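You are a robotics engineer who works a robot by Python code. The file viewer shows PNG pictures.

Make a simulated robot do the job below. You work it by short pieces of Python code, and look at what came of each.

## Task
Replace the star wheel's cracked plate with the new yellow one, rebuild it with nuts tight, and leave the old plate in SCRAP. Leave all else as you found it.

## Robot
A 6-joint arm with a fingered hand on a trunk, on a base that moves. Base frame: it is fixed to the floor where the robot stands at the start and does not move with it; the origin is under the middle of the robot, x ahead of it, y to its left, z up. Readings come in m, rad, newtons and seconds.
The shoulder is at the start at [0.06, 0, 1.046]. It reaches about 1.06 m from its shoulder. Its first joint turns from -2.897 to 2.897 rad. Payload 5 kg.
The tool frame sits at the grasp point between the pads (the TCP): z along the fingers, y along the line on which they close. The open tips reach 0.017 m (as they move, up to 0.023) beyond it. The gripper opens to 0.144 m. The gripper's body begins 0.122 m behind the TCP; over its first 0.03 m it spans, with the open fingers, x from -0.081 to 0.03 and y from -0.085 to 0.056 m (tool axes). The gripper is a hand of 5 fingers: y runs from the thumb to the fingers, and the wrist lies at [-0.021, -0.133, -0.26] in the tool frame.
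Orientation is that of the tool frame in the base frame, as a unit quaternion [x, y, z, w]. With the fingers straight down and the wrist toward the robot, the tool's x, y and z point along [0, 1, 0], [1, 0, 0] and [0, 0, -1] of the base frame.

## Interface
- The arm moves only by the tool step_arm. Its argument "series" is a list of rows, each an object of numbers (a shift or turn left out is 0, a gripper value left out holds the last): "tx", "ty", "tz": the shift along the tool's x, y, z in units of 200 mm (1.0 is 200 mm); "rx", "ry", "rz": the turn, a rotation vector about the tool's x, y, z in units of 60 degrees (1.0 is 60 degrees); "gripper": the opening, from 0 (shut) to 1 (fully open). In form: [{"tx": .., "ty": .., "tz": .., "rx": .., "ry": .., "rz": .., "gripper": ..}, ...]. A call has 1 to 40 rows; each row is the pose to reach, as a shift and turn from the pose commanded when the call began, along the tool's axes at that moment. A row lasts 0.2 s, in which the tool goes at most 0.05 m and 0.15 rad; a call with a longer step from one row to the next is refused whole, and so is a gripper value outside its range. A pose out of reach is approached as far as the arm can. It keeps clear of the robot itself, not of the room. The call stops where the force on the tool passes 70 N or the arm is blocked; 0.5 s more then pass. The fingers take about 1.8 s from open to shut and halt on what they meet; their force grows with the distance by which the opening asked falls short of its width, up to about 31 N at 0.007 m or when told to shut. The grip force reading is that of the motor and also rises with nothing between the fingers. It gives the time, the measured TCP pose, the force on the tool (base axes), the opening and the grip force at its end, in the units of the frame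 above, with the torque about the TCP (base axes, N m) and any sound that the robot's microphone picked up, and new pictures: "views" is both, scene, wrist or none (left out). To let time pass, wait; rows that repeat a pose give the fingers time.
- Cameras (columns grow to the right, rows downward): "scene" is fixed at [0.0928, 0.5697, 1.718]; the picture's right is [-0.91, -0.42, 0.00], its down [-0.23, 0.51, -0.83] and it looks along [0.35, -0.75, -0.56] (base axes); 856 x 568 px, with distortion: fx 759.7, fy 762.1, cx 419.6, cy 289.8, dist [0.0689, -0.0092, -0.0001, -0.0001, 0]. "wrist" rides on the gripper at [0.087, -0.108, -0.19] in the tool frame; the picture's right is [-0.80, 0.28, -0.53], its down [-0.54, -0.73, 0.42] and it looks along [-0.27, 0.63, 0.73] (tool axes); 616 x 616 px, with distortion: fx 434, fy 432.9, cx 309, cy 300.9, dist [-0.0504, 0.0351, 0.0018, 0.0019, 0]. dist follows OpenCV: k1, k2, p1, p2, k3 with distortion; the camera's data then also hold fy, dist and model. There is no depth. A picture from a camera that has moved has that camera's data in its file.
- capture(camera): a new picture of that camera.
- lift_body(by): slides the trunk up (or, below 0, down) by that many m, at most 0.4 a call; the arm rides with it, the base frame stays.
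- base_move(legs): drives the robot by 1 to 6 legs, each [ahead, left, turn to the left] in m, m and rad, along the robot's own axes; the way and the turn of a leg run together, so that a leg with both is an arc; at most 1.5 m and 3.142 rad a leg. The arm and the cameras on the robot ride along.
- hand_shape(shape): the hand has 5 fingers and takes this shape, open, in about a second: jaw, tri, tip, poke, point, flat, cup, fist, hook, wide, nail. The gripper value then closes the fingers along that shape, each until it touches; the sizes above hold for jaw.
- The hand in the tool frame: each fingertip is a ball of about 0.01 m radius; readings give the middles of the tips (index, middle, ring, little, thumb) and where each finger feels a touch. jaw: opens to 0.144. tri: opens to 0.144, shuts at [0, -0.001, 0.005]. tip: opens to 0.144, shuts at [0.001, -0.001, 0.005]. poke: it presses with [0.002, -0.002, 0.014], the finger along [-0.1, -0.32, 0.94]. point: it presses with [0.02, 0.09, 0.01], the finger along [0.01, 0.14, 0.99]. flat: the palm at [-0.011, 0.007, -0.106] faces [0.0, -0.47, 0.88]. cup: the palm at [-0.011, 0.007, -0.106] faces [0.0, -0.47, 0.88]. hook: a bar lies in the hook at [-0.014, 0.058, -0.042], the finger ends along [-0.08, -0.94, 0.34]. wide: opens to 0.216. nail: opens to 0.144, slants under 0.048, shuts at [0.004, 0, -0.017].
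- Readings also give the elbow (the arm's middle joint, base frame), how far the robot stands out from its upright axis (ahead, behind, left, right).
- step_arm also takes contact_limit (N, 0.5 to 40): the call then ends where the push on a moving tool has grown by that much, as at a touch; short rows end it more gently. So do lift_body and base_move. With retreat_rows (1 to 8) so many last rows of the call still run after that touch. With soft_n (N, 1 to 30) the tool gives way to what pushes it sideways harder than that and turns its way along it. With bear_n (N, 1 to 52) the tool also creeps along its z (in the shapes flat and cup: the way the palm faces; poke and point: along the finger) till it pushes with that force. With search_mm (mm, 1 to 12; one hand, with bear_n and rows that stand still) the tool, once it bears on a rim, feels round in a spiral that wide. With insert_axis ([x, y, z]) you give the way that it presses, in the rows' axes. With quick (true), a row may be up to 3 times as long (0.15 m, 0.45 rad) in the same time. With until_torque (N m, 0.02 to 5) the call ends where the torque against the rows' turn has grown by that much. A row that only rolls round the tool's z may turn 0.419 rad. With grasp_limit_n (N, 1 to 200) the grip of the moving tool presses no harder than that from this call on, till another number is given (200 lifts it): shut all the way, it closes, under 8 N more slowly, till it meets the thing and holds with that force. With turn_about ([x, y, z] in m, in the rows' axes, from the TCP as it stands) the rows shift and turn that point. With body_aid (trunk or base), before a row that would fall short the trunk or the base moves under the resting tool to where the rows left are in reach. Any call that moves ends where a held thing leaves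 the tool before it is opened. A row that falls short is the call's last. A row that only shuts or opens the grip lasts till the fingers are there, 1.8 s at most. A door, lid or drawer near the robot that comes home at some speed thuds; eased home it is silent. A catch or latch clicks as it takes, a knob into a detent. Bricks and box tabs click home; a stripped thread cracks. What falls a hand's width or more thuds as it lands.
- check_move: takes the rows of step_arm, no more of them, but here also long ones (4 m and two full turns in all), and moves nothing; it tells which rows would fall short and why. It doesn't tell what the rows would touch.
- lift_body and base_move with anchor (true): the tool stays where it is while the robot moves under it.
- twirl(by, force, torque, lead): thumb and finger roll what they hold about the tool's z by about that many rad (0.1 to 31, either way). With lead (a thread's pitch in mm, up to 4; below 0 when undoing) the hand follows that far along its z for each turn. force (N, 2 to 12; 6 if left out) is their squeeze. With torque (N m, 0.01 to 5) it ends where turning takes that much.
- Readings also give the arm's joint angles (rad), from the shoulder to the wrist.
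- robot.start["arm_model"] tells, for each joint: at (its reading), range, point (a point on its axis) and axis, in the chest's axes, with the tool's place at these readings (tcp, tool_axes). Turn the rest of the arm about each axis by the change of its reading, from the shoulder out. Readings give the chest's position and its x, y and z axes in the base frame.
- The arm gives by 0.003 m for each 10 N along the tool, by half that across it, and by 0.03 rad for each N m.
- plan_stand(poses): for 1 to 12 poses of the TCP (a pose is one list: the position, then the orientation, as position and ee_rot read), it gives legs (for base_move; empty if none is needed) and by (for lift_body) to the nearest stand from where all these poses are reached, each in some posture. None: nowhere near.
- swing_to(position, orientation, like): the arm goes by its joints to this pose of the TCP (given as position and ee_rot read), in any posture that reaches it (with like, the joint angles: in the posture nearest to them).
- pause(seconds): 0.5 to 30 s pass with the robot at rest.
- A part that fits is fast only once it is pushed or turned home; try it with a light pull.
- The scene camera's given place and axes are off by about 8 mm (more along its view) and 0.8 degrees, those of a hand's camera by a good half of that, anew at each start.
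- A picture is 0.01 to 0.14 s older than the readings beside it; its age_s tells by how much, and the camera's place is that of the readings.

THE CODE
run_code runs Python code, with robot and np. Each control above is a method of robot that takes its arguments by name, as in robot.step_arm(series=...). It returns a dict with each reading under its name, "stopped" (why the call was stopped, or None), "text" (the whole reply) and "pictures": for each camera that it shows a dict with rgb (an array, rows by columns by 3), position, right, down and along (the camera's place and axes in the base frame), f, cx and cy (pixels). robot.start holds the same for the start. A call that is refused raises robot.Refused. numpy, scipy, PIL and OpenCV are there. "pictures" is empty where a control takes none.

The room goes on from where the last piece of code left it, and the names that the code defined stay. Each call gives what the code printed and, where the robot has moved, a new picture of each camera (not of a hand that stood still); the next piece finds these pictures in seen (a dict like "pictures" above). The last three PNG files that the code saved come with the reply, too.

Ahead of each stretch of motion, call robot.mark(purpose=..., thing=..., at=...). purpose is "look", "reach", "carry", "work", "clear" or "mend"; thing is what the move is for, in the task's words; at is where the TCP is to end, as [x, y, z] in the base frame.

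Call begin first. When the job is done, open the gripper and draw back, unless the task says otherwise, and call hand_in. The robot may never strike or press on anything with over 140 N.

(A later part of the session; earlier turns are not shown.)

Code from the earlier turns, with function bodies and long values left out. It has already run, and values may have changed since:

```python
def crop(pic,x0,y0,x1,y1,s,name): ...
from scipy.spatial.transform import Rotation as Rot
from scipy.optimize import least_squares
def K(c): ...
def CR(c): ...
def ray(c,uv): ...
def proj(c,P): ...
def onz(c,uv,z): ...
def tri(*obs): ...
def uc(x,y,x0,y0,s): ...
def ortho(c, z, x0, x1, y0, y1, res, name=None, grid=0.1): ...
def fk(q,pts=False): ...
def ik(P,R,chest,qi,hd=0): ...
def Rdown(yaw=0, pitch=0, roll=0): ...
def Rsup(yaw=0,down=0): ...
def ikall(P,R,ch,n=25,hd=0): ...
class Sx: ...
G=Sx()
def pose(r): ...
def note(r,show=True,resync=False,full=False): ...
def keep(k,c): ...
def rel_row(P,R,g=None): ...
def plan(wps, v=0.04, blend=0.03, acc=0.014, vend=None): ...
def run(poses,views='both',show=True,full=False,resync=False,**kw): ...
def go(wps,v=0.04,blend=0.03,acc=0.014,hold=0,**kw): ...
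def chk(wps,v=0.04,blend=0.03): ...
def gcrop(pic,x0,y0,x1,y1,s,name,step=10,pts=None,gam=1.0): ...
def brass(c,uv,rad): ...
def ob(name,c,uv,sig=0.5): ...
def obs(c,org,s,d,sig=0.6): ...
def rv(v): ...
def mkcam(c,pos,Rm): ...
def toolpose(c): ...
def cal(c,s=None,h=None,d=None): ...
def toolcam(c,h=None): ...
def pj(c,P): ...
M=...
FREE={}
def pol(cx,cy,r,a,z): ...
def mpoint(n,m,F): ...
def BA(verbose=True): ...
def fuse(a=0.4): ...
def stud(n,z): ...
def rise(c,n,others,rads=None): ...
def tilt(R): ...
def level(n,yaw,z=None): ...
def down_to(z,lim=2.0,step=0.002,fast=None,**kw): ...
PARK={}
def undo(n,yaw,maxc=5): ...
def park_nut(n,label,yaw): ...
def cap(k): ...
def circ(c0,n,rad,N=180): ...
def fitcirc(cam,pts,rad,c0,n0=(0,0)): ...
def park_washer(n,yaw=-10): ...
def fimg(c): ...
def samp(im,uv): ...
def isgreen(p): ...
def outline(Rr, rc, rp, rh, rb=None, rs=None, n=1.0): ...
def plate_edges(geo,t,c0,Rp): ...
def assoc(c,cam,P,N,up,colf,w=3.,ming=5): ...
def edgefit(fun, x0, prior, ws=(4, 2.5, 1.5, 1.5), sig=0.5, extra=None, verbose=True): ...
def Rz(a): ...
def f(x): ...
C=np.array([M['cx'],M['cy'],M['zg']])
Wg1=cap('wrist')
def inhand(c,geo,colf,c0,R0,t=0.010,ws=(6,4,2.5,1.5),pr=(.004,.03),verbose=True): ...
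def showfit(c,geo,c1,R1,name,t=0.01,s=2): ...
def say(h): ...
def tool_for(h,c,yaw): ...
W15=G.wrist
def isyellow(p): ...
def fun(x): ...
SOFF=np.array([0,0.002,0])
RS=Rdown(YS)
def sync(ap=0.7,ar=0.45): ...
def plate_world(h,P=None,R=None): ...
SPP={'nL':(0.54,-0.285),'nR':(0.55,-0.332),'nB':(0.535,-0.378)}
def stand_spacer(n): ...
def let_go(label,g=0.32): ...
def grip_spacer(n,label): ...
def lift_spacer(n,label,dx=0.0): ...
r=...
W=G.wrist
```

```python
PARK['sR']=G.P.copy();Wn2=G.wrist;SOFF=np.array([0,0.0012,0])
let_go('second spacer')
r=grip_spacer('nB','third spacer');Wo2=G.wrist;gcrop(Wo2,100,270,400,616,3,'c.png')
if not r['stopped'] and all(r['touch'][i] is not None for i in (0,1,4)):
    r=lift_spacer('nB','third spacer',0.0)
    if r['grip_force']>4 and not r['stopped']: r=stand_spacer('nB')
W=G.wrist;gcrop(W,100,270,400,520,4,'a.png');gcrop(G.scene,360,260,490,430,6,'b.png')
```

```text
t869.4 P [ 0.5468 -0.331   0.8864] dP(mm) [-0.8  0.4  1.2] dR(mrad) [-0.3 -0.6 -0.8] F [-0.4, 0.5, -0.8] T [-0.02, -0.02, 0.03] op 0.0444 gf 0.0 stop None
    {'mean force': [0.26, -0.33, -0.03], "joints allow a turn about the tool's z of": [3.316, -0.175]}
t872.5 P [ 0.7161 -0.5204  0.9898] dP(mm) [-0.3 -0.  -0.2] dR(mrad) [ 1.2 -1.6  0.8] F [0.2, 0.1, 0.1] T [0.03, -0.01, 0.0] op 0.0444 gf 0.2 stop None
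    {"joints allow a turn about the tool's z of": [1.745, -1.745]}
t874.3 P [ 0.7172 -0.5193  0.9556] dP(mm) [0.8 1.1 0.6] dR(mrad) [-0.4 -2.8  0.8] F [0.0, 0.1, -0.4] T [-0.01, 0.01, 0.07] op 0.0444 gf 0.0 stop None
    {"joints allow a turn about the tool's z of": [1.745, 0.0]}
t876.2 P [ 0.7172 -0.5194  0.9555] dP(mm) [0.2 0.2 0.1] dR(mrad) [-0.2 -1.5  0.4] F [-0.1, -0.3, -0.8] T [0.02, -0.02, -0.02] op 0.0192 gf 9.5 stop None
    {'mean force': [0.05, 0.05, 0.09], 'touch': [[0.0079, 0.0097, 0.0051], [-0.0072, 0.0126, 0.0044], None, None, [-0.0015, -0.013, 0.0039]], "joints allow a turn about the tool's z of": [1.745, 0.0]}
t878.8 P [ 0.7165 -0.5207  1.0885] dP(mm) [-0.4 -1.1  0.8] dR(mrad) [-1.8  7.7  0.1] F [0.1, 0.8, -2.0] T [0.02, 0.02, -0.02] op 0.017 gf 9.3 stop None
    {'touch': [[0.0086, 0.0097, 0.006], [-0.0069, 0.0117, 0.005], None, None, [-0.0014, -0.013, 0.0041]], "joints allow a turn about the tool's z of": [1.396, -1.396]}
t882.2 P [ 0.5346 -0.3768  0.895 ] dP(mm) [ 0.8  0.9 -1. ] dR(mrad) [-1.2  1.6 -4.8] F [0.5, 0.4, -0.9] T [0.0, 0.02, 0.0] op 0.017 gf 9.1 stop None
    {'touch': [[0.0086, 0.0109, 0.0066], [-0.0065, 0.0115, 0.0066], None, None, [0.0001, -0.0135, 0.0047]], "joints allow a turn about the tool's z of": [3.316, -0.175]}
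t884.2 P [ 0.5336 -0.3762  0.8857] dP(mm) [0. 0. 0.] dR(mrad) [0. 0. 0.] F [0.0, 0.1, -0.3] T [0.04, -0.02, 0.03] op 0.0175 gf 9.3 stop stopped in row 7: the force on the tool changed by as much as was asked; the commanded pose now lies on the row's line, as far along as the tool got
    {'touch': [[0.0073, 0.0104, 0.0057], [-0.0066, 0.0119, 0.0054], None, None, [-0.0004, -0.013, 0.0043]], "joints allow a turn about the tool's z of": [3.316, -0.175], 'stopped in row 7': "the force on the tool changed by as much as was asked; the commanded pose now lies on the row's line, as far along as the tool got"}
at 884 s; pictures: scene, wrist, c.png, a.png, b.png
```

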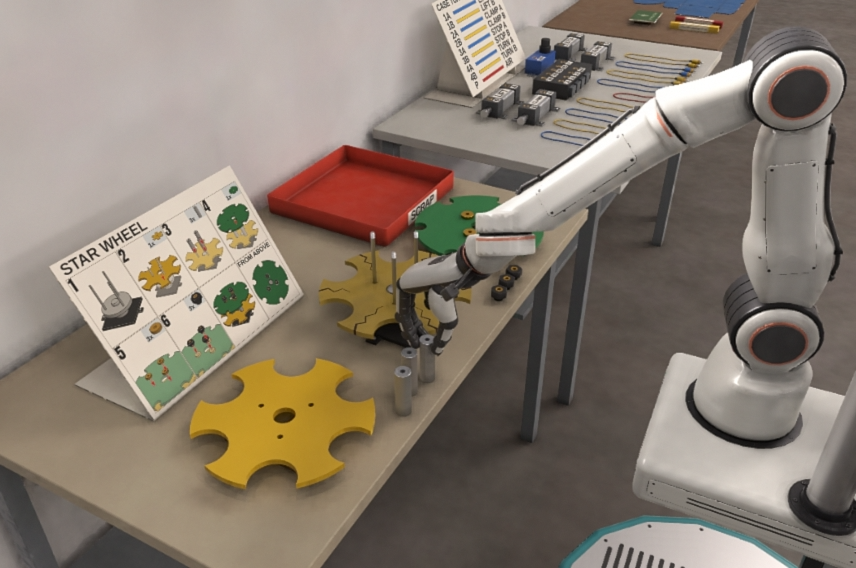

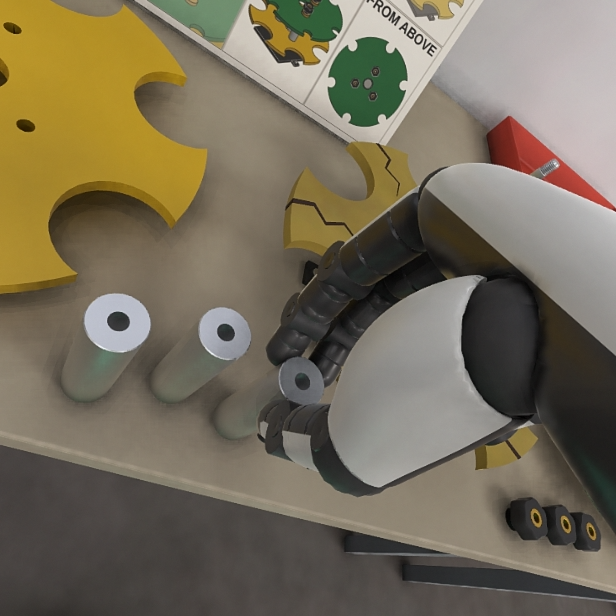

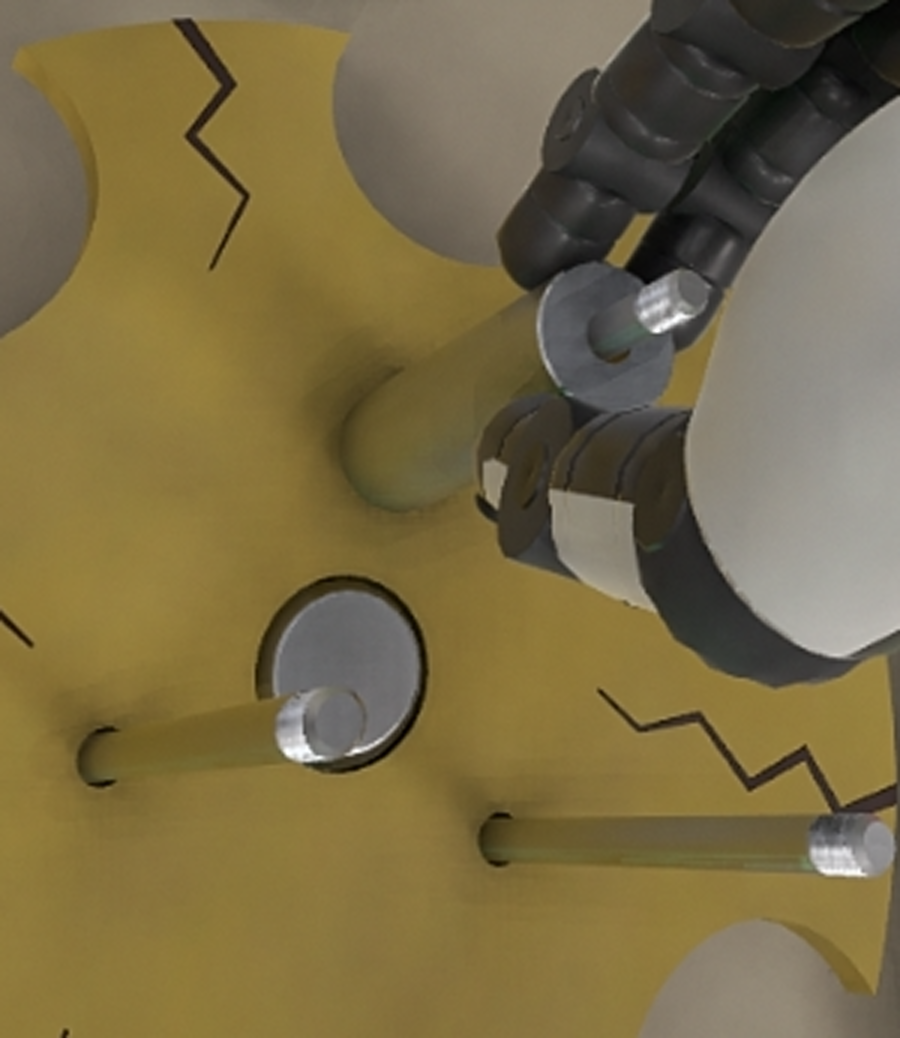

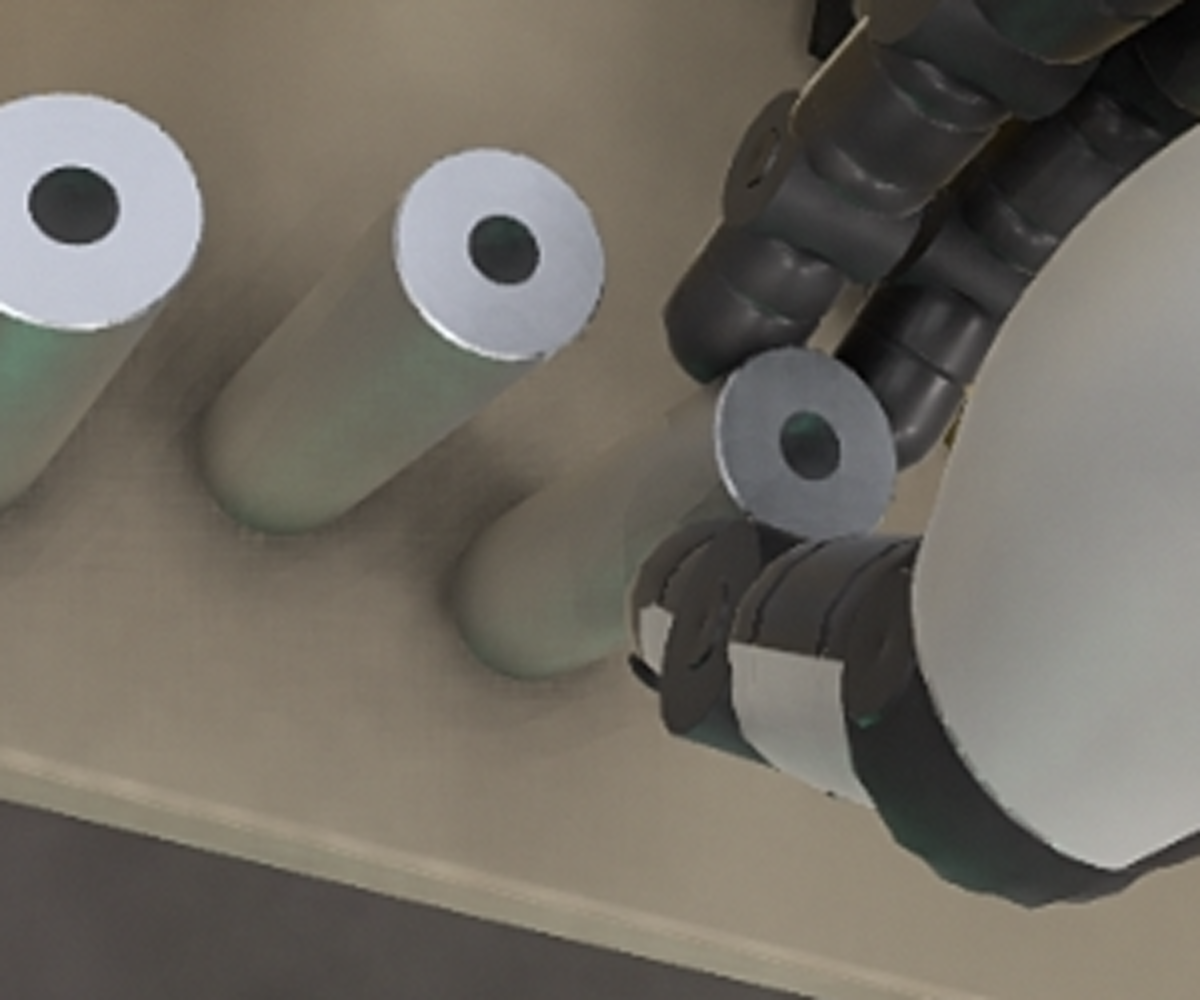

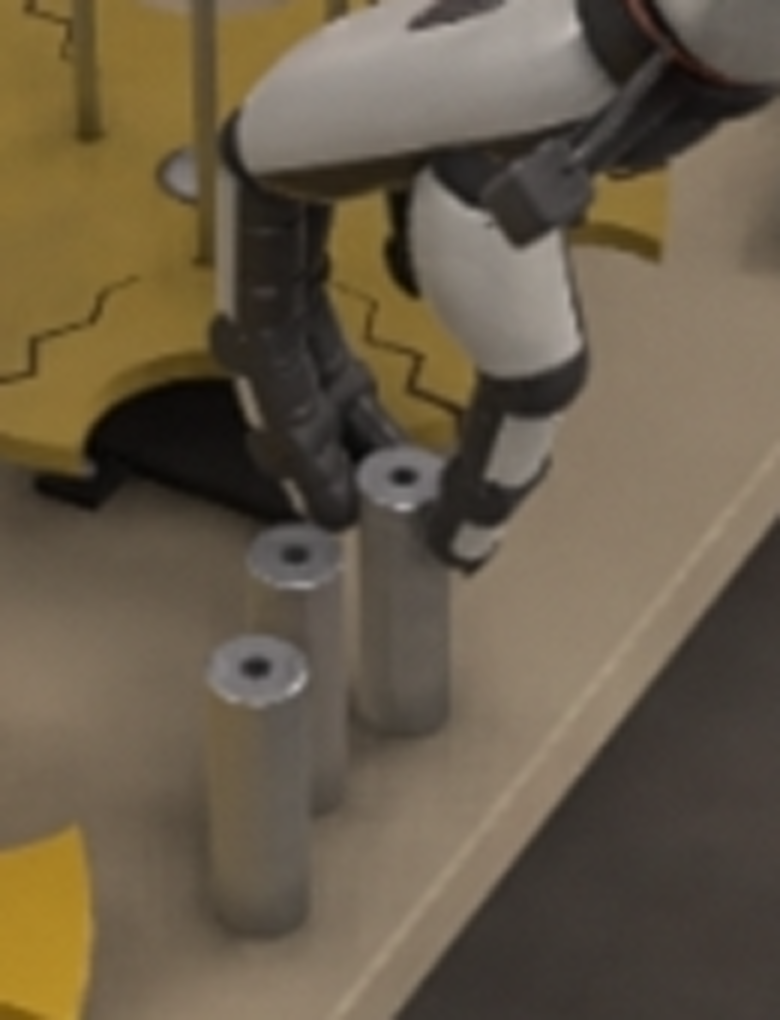

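```python
PARK['sB']=G.P.copy();Wn3=G.wrist
ch=np.array([-0.0396,-0.4548,1.0458]);qn=np.array(G.r['joint angles'])
def Rroll(yaw,roll):  # roll>0: wrist leans to the little-finger side
    return Rdown(yaw)@Rot.from_euler('y',roll,degrees=True).as_matrix()
print(Rdown(0).T@Rroll(0,8)@np.array([0,0,-1.]))
for yaw in (-94,26):
    R=Rroll(yaw,8);x_=Rdown(yaw)[:,0]
    for z in (0.845,0.92,1.0):
        P=np.r_[C[:2]-0.0525*x_[:2],z];print(yaw,z,ik(P,R,ch,qn,0.0047))
TRAY=np.mean([FREE['tFR'],FREE['tBL']],0);print(TRAY,FREE['tFR'],FREE['tBR'],FREE['tBL'])
for b in [(0.05,-0.72),(0.06,-0.78),(0.08,-0.8)]:
  for yaw in (-34,-55,-70):
    R=Rroll(yaw,8);P=np.r_[TRAY[:2]-0.0525*Rdown(yaw)[:2,0],0.79];print(b,yaw,ik(P,R,np.r_[b,1.0458],qn),ik(P+[0,0,.22],R,np.r_[b,1.0458],qn))
```

```text
[-0.1392  0.     -0.9903]
-94 0.845 (array([-0.1344,  0.5292,  0.    ,  1.7334, -1.122 ,  1.2414,  1.9426]), np.float64(1.851535988430981e-11))
-94 0.92 (array([-0.1343,  0.4239,  0.    ,  1.6867, -1.1181,  1.3786,  1.7791]), np.float64(9.26858974873946e-12))
-94 1.0 (array([-0.1342,  0.3442,  0.    ,  1.5938, -1.141 ,  1.5448,  1.5977]), np.float64(2.1786063748889312e-10))
26 0.845 (array([ 0.3708,  0.6865,  0.    ,  1.4724, -2.0752, -0.906 ,  2.0591]), np.float64(1.406597464364214e-10))
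26 0.92 (array([ 0.3709,  0.5951,  0.    ,  1.4232, -2.1308, -1.0254,  2.2292]), np.float64(1.9399976135759455e-14))
26 1.0 (array([ 0.371 ,  0.5299,  0.    ,  1.3232, -2.16  , -1.1787,  2.4086]), np.float64(2.02686968212245e-11))
[ 0.9697 -0.9292  0.8505] [ 0.7895 -1.0847  0.851 ] [ 1.1261 -1.1092  0.8493] [ 1.1499 -0.7737  0.8499]
(0.05, -0.72) -34 (array([ 0.3187,  1.0934,  0.    ,  0.8907, -0.2645,  0.5838,  0.2548]), np.float64(1.0832798394266132e-12)) (array([ 0.319 ,  0.9753,  0.    ,  0.5621, -0.3692,  1.1112,  0.0414]), np.float64(3.89040451415355e-09))
(0.05, -0.72) -55 (array([ 0.2325,  1.0464,  0.    ,  0.9774, -0.7652,  0.7138,  0.9847]), np.float64(2.5117152093652235e-13)) (array([ 0.2328,  0.8955,  0.    ,  0.7017, -0.7057,  1.1676,  0.5756]), np.float64(9.017248568845874e-11))
(0.05, -0.72) -70 (array([ 0.1708,  1.0814,  0.    ,  0.9125, -0.9475,  0.9512,  1.2489]), np.float64(2.1000941714587918e-11)) (array([ 0.1711,  0.9536,  0.    ,  0.6003, -0.9253,  1.3937,  0.8045]), np.float64(1.2396280829438111e-11))
(0.06, -0.78) -34 (array([ 0.2415,  0.9949,  0.    ,  1.0722, -0.3737,  0.5029,  0.4605]), np.float64(7.451919794814803e-10)) (array([ 0.2417,  0.8195,  0.    ,  0.8318, -0.3994,  0.9844,  0.1938]), np.float64(3.029243793244428e-13))
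(0.06, -0.78) -55 (array([ 0.1512,  0.972 ,  0.    ,  1.114 , -0.8604,  0.7045,  1.1528]), np.float64(4.4678341890192773e-10)) (array([ 0.1515,  0.7877,  0.    ,  0.8852, -0.7573,  1.1238,  0.7163]), np.float64(4.201941679874506e-10))
(0.06, -0.78) -70 (array([ 0.089 ,  1.0143,  0.    ,  1.0361, -1.0007,  0.9585,  1.3736]), np.float64(3.065737699104393e-09)) (array([ 0.0893,  0.8474,  0.    ,  0.7841, -0.9603,  1.3646,  0.9349]), np.float64(2.345225814042935e-13))
(0.08, -0.8) -34 (array([ 0.2197,  0.9188,  0.    ,  1.2117, -0.4288,  0.4381,  0.5676]), np.float64(8.674937578252436e-12)) (array([ 0.22  ,  0.7161,  0.    ,  1.0038, -0.4042,  0.9074,  0.2603]), np.float64(6.598689217848804e-11))
(0.08, -0.8) -55 (array([ 0.1261,  0.9028,  0.    ,  1.2406, -0.918 ,  0.6699,  1.2586]), np.float64(5.065994012823272e-13)) (array([ 0.1264,  0.6953,  0.    ,  1.0377, -0.7741,  1.0727,  0.7935]), np.float64(2.870237844096339e-08))
(0.08, -0.8) -70 (array([ 0.0624,  0.9436,  0.    ,  1.166 , -1.0336,  0.927 ,  1.4628]), np.float64(1.967364730406431e-12)) (array([ 0.0627,  0.7492,  0.    ,  0.9492, -0.9674,  1.3136,  1.018 ]), np.float64(4.918756070829889e-12))
at 884 s; pictures: none, as the robot has not moved
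```

```python
let_go('third spacer')
YO=np.degrees(M['th'])-90;ux=Rdown(YO)[:,0];uy=Rdown(YO)[:,1]
RO=Rroll(YO,8)
PO=np.r_[C[:2]-0.0525*ux[:2],0.845]
robot.mark(purpose='reach',thing='cracked plate',at=list(PO))
P0=G.P.copy()
r=go([(P0+[0,0,0.035],G.R),(np.r_[P0[:2],1.02],Rdown(-45)),(np.r_[PO[:2],1.02],RO)],v=0.045,blend=0.05,views=None);sync()
r=note(robot.hand_shape(shape='wide'));G.g=1.0;print(r['fingertips'])
r=go([(np.r_[PO[:2],0.99],RO)],v=0.02,hold=2);sync();print(r['fingertips'])
W=G.wrist;gcrop(W,0,0,616,616,2,'a.png',pts=pj(toolcam(W),W['tips']));gcrop(G.scene,330,130,530,350,5,'b.png')
```

```text
t885.9 P [ 0.5336 -0.3762  0.8858] dP(mm) [-0.8  0.7 -0.6] dR(mrad) [ 0.2  0.3 -1.4] F [0.1, -0.3, 0.3] T [-0.01, 0.04, 0.01] op 0.045 gf 0.0 stop None
    {'mean force': [0.21, -0.17, -0.08], "joints allow a turn about the tool's z of": [3.316, -0.175]}
t889.3 P [ 0.6164 -0.5136  1.0182] dP(mm) [-0.5  0.2 -1.8] dR(mrad) [ 4.7 -0.7  1. ] F [-0.2, 0.0, 0.6] T [0.04, -0.01, -0.02] op 0.045 gf 0.0 stop None
    {"joints allow a turn about the tool's z of": [2.443, -1.222]}
t890.2 P [ 0.6165 -0.5137  1.0184] dP(mm) [-0.  -0.  -0.3] dR(mrad) [-1.5 -0.3  2.2] F [0.1, -0.3, 0.2] T [-0.03, 0.0, -0.03] op 0.2037 gf 0.0 stop None
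[[0.0088, 0.1135, -0.0227], [-0.0155, 0.1135, -0.0206], [-0.0393, 0.1119, -0.0245], [-0.0658, 0.1007, -0.0427], [-0.0025, -0.1171, -0.0203]]
t891.4 P [ 0.6177 -0.5139  0.9901] dP(mm) [ 0.8 -0.1  0.1] dR(mrad) [ 2.6 -0.7  2.8] F [0.4, 0.1, 0.0] T [0.0, 0.03, 0.05] op 0.2159 gf 0.0 stop None
    {'mean force': [0.27, 0.09, -0.35], "joints allow a turn about the tool's z of": [2.269, -1.222]}
[[0.0087, 0.1179, -0.025], [-0.0162, 0.1174, -0.0235], [-0.0387, 0.1186, -0.0298], [-0.0657, 0.1118, -0.0572], [0.0003, -0.1205, -0.023]]
at 891 s; pictures: scene, wrist, a.png, b.png
```

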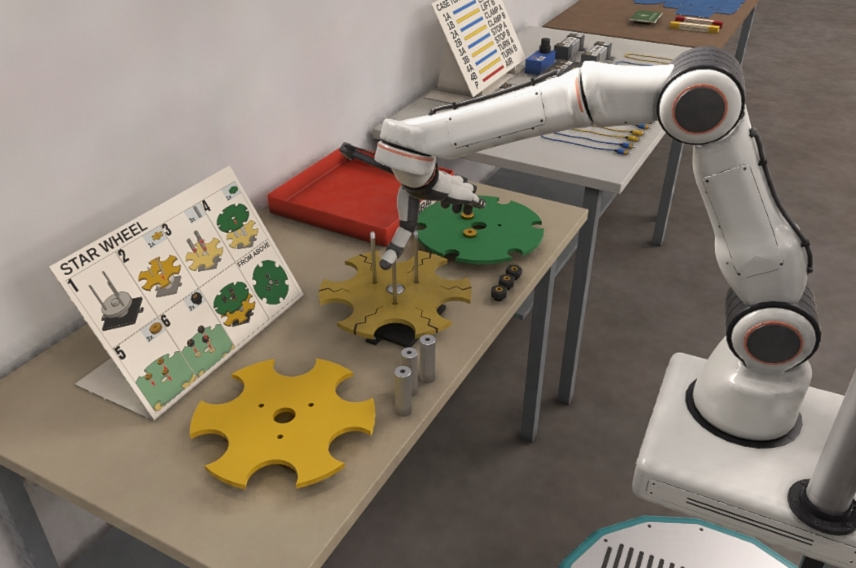

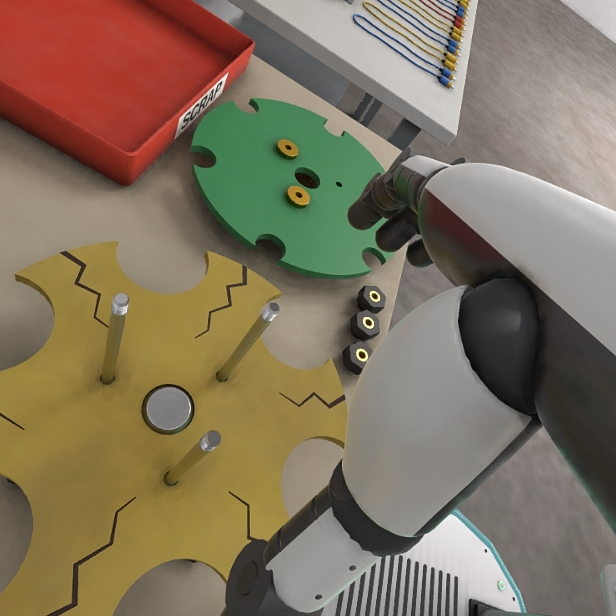

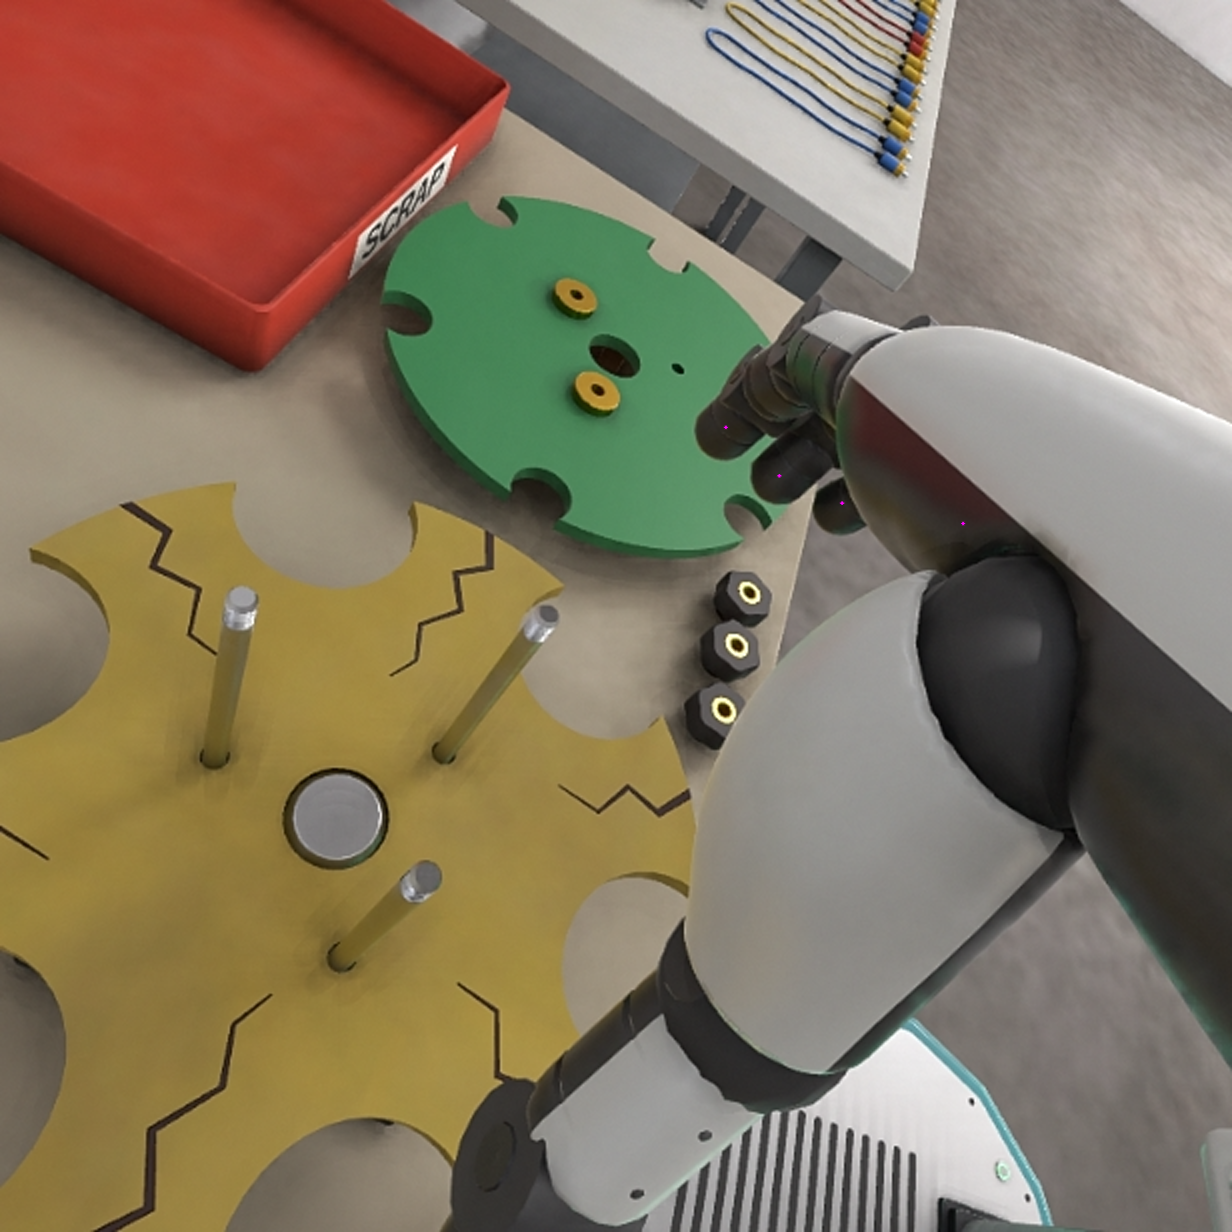

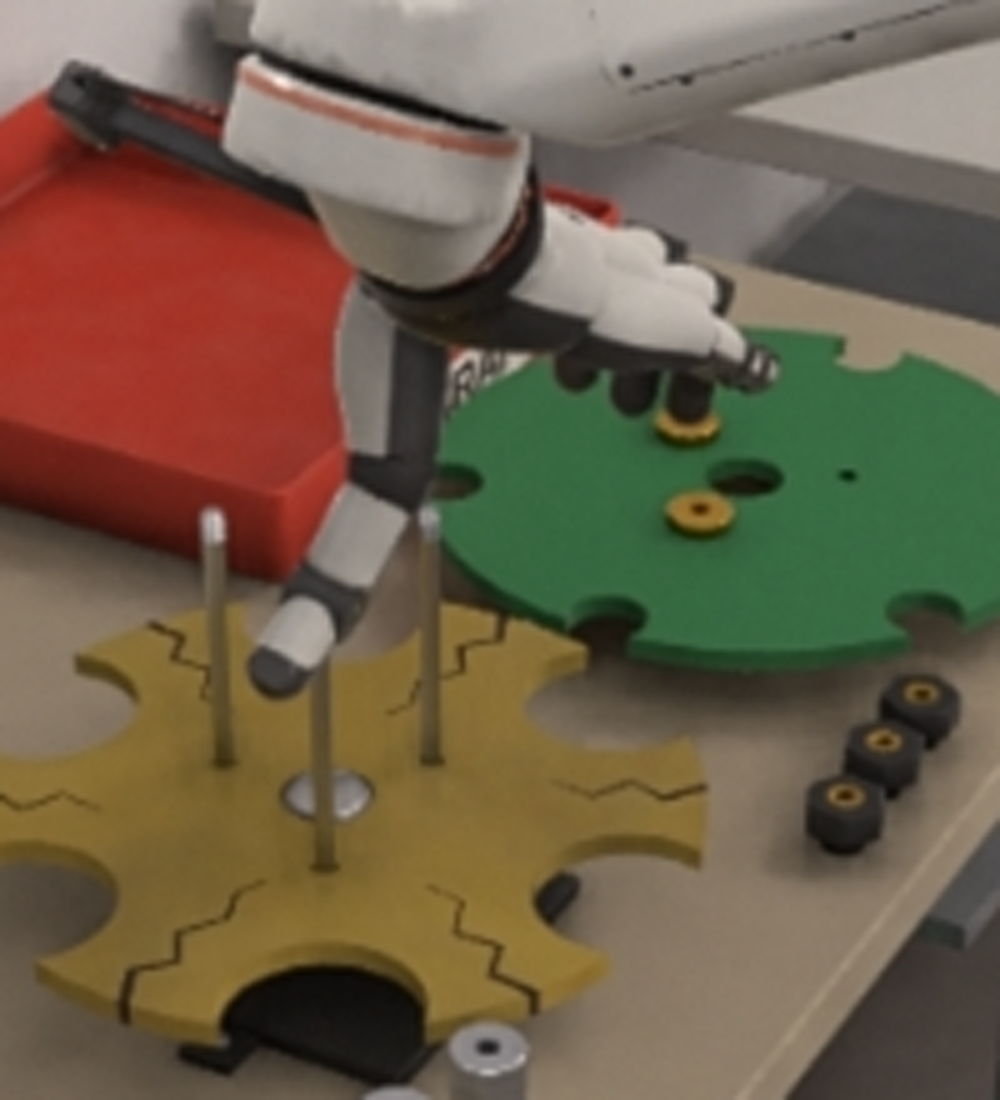

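```python
Wo3=W
RO=Rroll(YO+3,8);PO=np.r_[C[:2]-0.0575*ux[:2]-0.005*uy[:2],0.86]
def tips_ch(r=None):
    r=G.r if r is None else r
    w=G.Pa+np.array(r['fingertips'])@G.Ra.T-C
    for nm,t in zip('IMRLT',w):
        a,b=t@ux,t@uy;pc=np.array([-0.0675,0.1169*np.sign(b)]);print(nm,'a-pocket %.1f b %.1f gap %.1f z-top %.1f'%((a+0.0675)*1e3,b*1e3,(0.039-np.hypot(a-pc[0],b-pc[1])-(0.0105 if nm=='T' else 0.009))*1e3,(t[2]+C[2]-0.8697)*1e3))
r=go([(np.r_[PO[:2],0.975],RO,0.96),(np.r_[PO[:2],0.875],RO,0.9)],v=0.02,contact_limit=3);sync();print(r['fingertips']);tips_ch()
W=G.wrist;gcrop(W,0,0,616,616,2,'a.png',pts=pj(toolcam(W),W['tips']));gcrop(G.scene,330,170,530,380,5,'b.png')
```

```text
t896.5 P [ 0.6113 -0.5101  0.8743] dP(mm) [-0.9 -1.6 -0.7] dR(mrad) [-0.9 -0.4  0.4] F [-0.2, -0.3, -0.3] T [-0.02, -0.03, 0.01] op 0.195 gf 0.0 stop None
    {"joints allow a turn about the tool's z of": [2.269, -1.222]}
[[0.0088, 0.1069, -0.0138], [-0.0168, 0.1067, -0.0131], [-0.0397, 0.1091, -0.0189], [-0.063, 0.104, -0.0457], [0.0009, -0.1098, -0.0153]]
I a-pocket 21.6 b 103.4 gap 4.5 z-top 20.2
M a-pocket -3.6 b 104.6 gap 17.2 z-top 15.9
R a-pocket -26.9 b 108.2 gap 1.7 z-top 18.5
L a-pocket -54.0 b 104.5 gap -25.4 z-top 41.8
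T a-pocket 2.1 b -112.5 gap 23.6 z-top 20.2
at 896 s; pictures: scene, wrist, a.png, b.png
```

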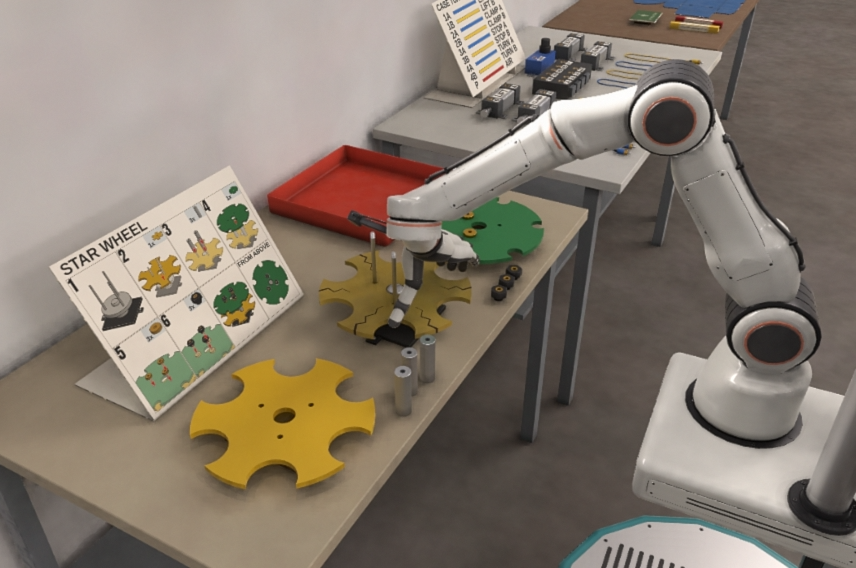

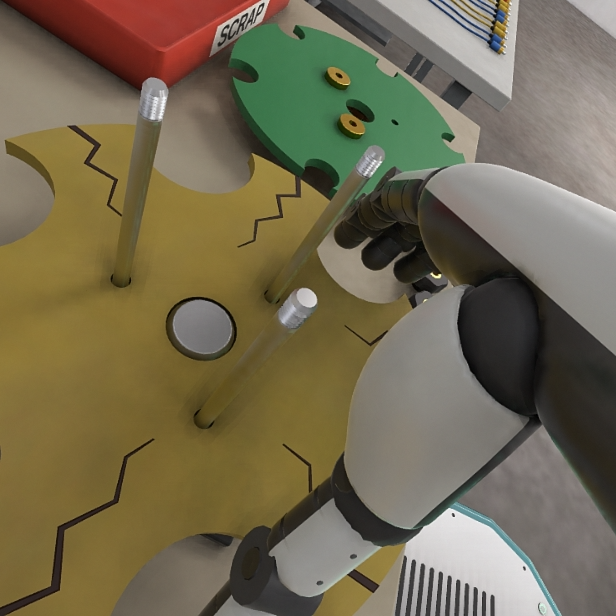

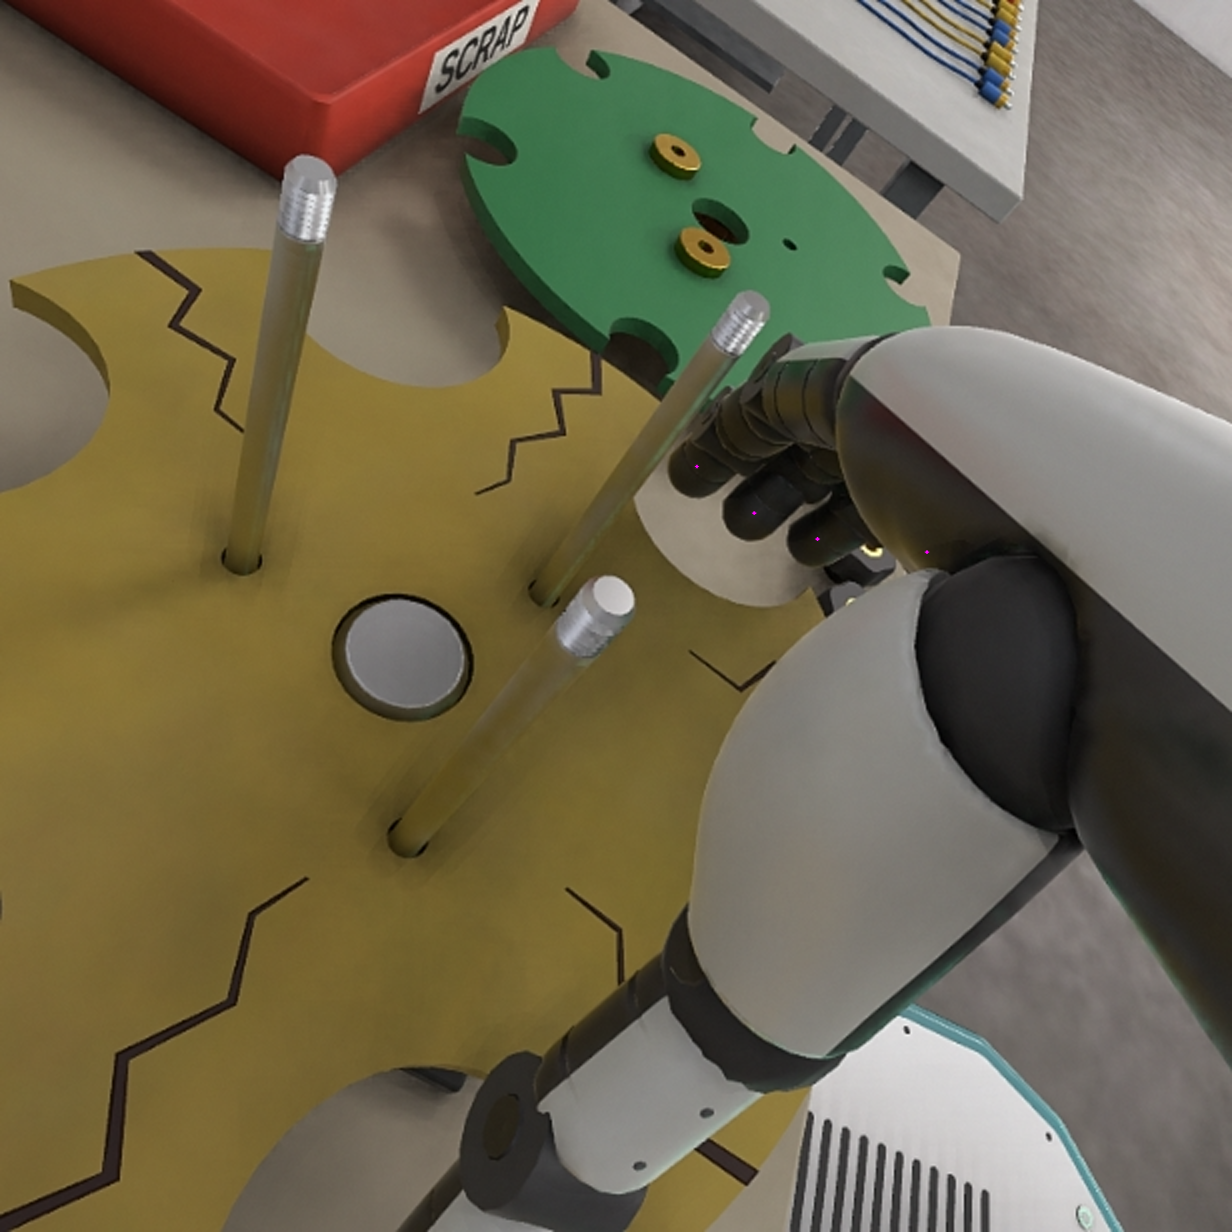

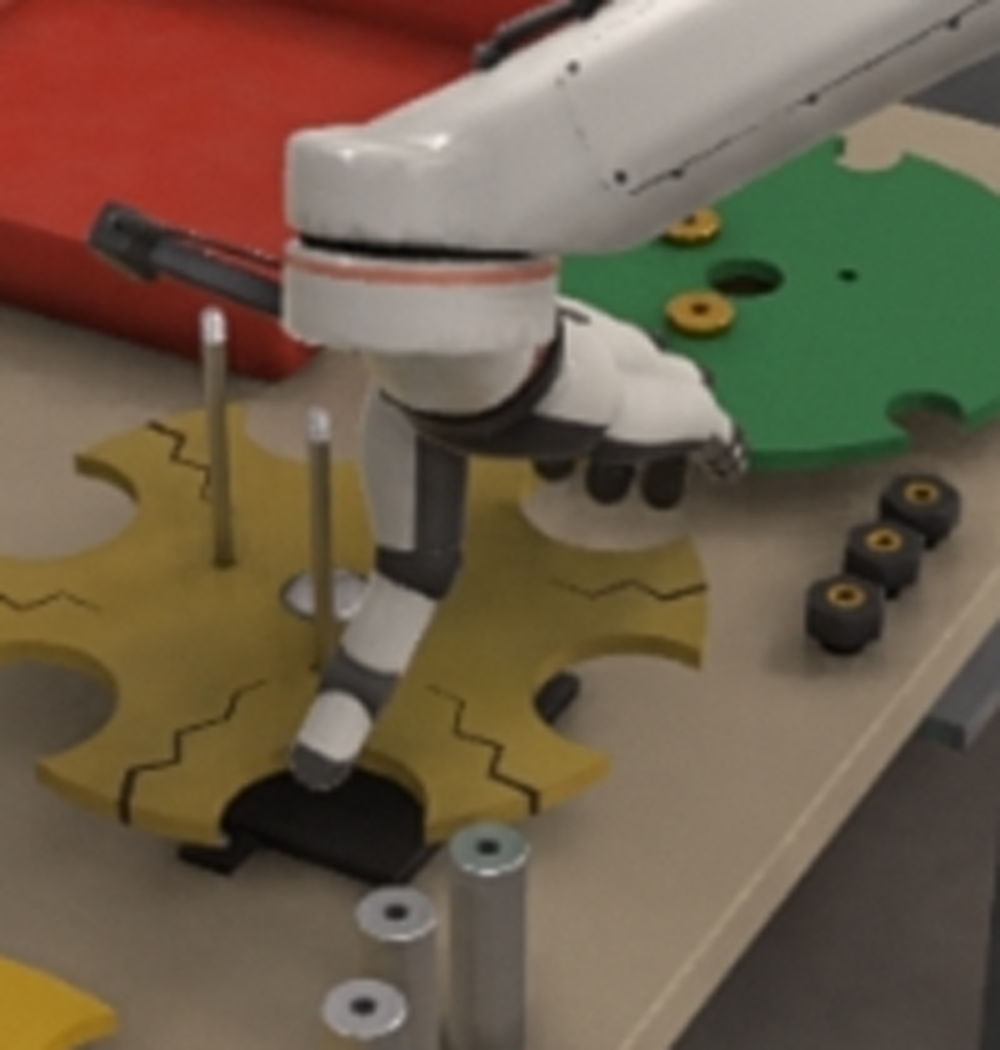

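```python
Wo4=W
def onx(c,uv,x):
    o,d=ray(toolcam(c),uv);return o+d*(x-o[0])/d[0]
for nm,c,uv in [('jaw open',W15,(242.5,521)),('green',Wg1,(246.5,513.5)),('wide .9',Wo4,(250,563)),('wide 1',Wo3,(248,578))]:
    for xx in (0.009,0.012):
        p_=onx(c,uv,xx);t=c['tips'][4];print(nm,xx,p_,t,'splay',np.round(np.degrees(np.arctan2(p_[1]-t[1],t[2]-p_[2])),1),np.linalg.norm((p_-t)[1:]))
gcrop(Wo4,300,140,480,320,6,'a.png')
```

```text
jaw open 0.009 [ 0.009  -0.0741 -0.0151] [ 0.0002 -0.0829  0.0033] splay 25.4 0.020368390897784104
jaw open 0.012 [ 0.012  -0.0756 -0.0223] [ 0.0002 -0.0829  0.0033] splay 15.9 0.026580705566724695
green 0.009 [ 0.009  -0.0713 -0.0163] [ 0.0002 -0.0706  0.0042] splay -2.0 0.02050179789680916
green 0.012 [ 0.012  -0.0729 -0.0234] [ 0.0002 -0.0706  0.0042] splay -4.7 0.027699304333237564
wide .9 0.009 [ 0.009  -0.0887 -0.0339] [ 0.0009 -0.1098 -0.0153] splay 48.6 0.02817522965280385
wide .9 0.012 [ 0.012  -0.0895 -0.0403] [ 0.0009 -0.1098 -0.0153] splay 39.1 0.032208412589789494
wide 1 0.009 [ 0.009  -0.0931 -0.0362] [ 0.0003 -0.1205 -0.023 ] splay 64.3 0.0303807977409721
wide 1 0.012 [ 0.012  -0.0938 -0.0424] [ 0.0003 -0.1205 -0.023 ] splay 54.0 0.03305002563174959
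at 896 s; pictures: a.png
```

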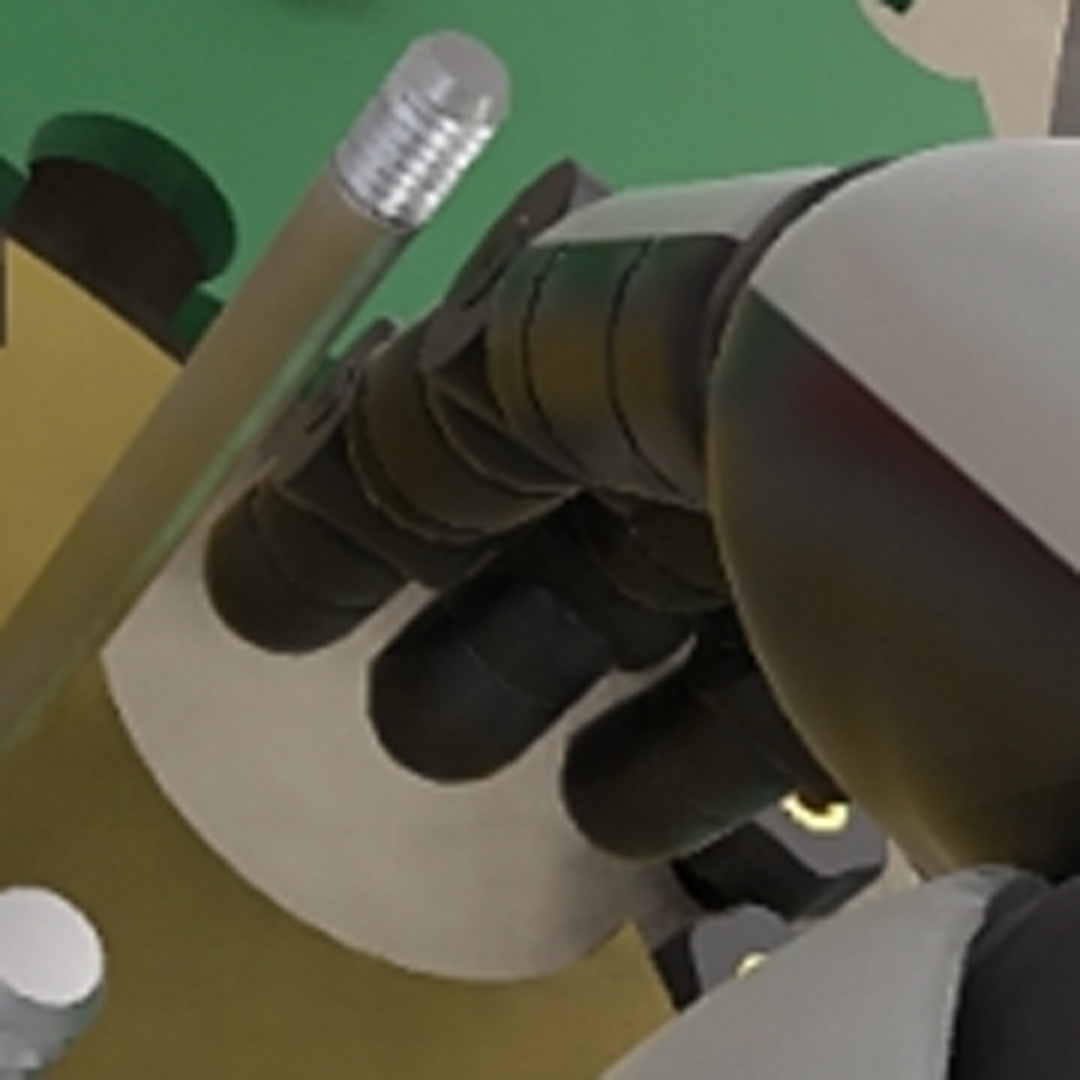

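```python
zI=np.poly1d(np.polyfit([0.1179,0.1069,0.082],[-0.025,-0.0138,0.0047],2));zR=np.poly1d(np.polyfit([0.1186,0.1091,0.0825],[-0.0298,-0.0189,0.0],2))
Bch=np.array([ux,uy,[0,0,1.]])
def f(x,det=False):
    R=rv(x[3:6])@RO;P=x[:3]
    t=np.array([[0.0088,x[6],zI(x[6])],[-0.0392,x[7],zR(x[7])],[0.0003,-0.077,0.0037]]);w=(P+t@R.T-[C[0],C[1],0.8697])@Bch.T
    w[:,0]+=0.0675
    if det: return P,R,t,w
    return np.r_[w[0,0]+w[1,0],np.hypot(w[0,0],w[0,1]-.1169)-.030,np.hypot(w[1,0],w[1,1]-.1169)-.030,np.hypot(w[2,0],w[2,1]+.1169)-.0285,w[2,0]-.004,w[0,2]+.0058,w[1,2]+.0045,w[2,2]+.004]*1e3
s=least_squares(f,np.r_[PO,0,0,0,.11,.11]);PO2,RO2,t,w=f(s.x,True);print(PO2,s.fun,t,w*1e3,np.degrees(Rot.from_matrix(Rdown(YO).T@RO2).as_rotvec()))
robot.mark(purpose='reach',thing='cracked plate',at=list(PO2))
r=go([(PO2+[0,0,0.018],RO2,0.985)],v=0.01,acc=0.006,hold=1,contact_limit=3);sync();print(r['fingertips']);tips_ch()
```

```text
[ 0.611  -0.5014  0.8602] [-0.  0.  0.  0.  0. -0. -0. -0.] [[ 0.0088  0.1104 -0.0171]
 [-0.0392  0.1074 -0.0172]
 [ 0.0003 -0.077   0.0037]] [[ 24.0374  98.95    -5.8   ]
 [-24.0374  98.95    -4.5   ]
 [  4.     -88.6821  -4.    ]] [ 6.8049 -1.2933 -3.4547]
t898.6 P [ 0.6106 -0.4995  0.8786] dP(mm) [-0.4  1.9  0.4] dR(mrad) [-1.5 -6.  -7.9] F [-0.2, -0.3, 0.8] T [0.0, 0.03, -0.01] op 0.2112 gf 0.1 stop None
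    {"joints allow a turn about the tool's z of": [2.443, -1.047]}
[[0.01, 0.1159, -0.0231], [-0.0155, 0.1153, -0.0223], [-0.0399, 0.1169, -0.0269], [-0.0654, 0.1108, -0.0547], [-0.0007, -0.1166, -0.0214]]
I a-pocket 25.5 b 103.8 gap 1.3 z-top 17.8
M a-pocket 0.0 b 104.5 gap 17.6 z-top 17.4
R a-pocket -24.2 b 108.0 gap 4.2 z-top 22.1
L a-pocket -49.4 b 106.6 gap -20.5 z-top 50.7
T a-pocket 2.4 b -126.3 gap 18.8 z-top 43.8
at 899 s; pictures: scene, wrist
```

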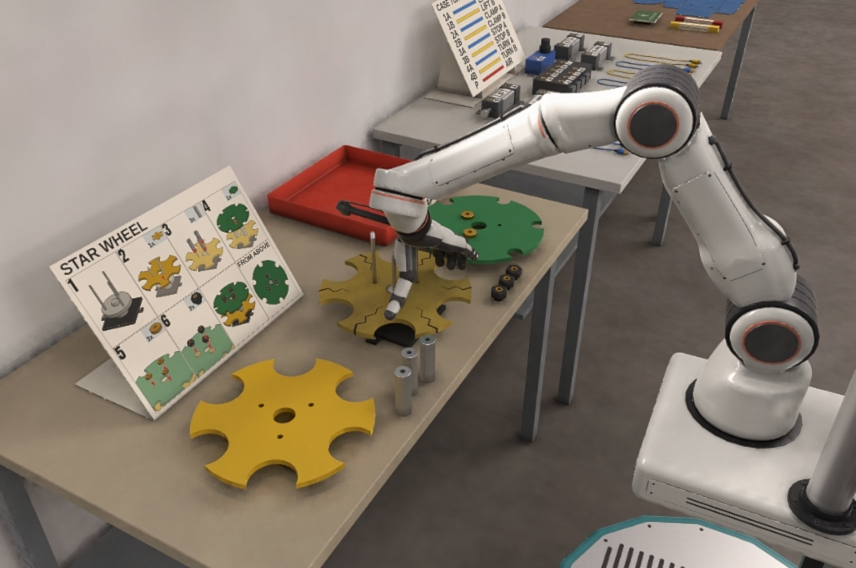

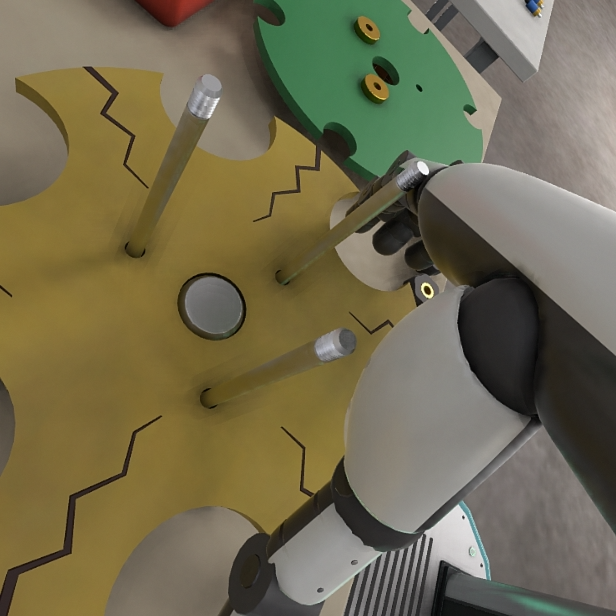

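```python
def f(x,det=False):
    R=rv(x[3:6])@RO;P=x[:3]
    t=np.array([[0.0092,x[6],zI(x[6])],[-0.0394,x[7],zR(x[7])],[0.0,-0.079,0.0035]]);w=(P+t@R.T-[C[0],C[1],0.8697])@Bch.T
    w[:,0]+=0.0675
    if det: return P,R,t,w
    return np.r_[w[0,0]+w[1,0],np.hypot(w[0,0],w[0,1]-.1169)-.030,np.hypot(w[1,0],w[1,1]-.1169)-.030,np.hypot(w[2,0],w[2,1]+.1169)-.0285,w[2,0]-.004,w[0,2]+.0065,(R[:,2]@ux-np.sin(np.radians(4.5)))*.1,w[2,2]+.004]*1e3
s=least_squares(f,np.r_[PO,0,0,0,.11,.11]);PO2,RO2,t,w=f(s.x,True);print(PO2,t,w*1e3,np.degrees(Rot.from_matrix(Rdown(YO).T@RO2).as_rotvec()))
for n in ('nL','nR'): print(n,RO2.T@(stud(n,0.985)-PO2),RO2.T@(stud(n,0.955)-PO2))
r=go([(PO2+[0,0,0.012],RO2,1.0),(PO2,RO2,1.0)],v=0.008,acc=0.005,contact_limit=3);sync();print(r['fingertips']);tips_ch()
W=G.wrist;gcrop(W,280,130,480,400,4,'a.png');gcrop(G.scene,330,170,530,380,5,'b.png')
```

```text
[ 0.6116 -0.5034  0.8598] [[ 0.0092  0.1089 -0.0157]
 [-0.0394  0.106  -0.0158]
 [ 0.     -0.079   0.0035]] [[ 24.2723  99.2689  -6.5   ]
 [-24.2723  99.2689 -10.1622]
 [  4.     -88.6821  -4.    ]] [ 6.9614  4.7324 -3.5788]
nL [ 0.0469 -0.0438 -0.1172] [ 0.0443 -0.0402 -0.0876]
nR [ 0.0421  0.0386 -0.1275] [ 0.0395  0.0421 -0.0978]
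t900.8 P [ 0.6111 -0.5039  0.8598] dP(mm) [-0.5 -0.5 -0. ] dR(mrad) [1.6 0.6 0.3] F [0.0, 0.3, 0.0] T [0.0, -0.02, -0.07] op 0.2156 gf 0.1 stop None
    {"joints allow a turn about the tool's z of": [2.443, -1.047]}
[[0.0091, 0.1176, -0.0254], [-0.0155, 0.117, -0.0234], [-0.0392, 0.1189, -0.0289], [-0.0659, 0.1134, -0.0574], [0.0004, -0.1202, -0.0224]]
I a-pocket 23.6 b 109.4 gap 5.2 z-top 1.8
M a-pocket -0.7 b 110.0 gap 23.1 z-top -2.3
R a-pocket -24.6 b 114.0 gap 5.2 z-top 0.9
L a-pocket -53.7 b 113.6 gap -23.8 z-top 27.5
T a-pocket -1.1 b -126.0 gap 19.4 z-top 26.5
at 901 s; pictures: scene, wrist, a.png, b.png
```

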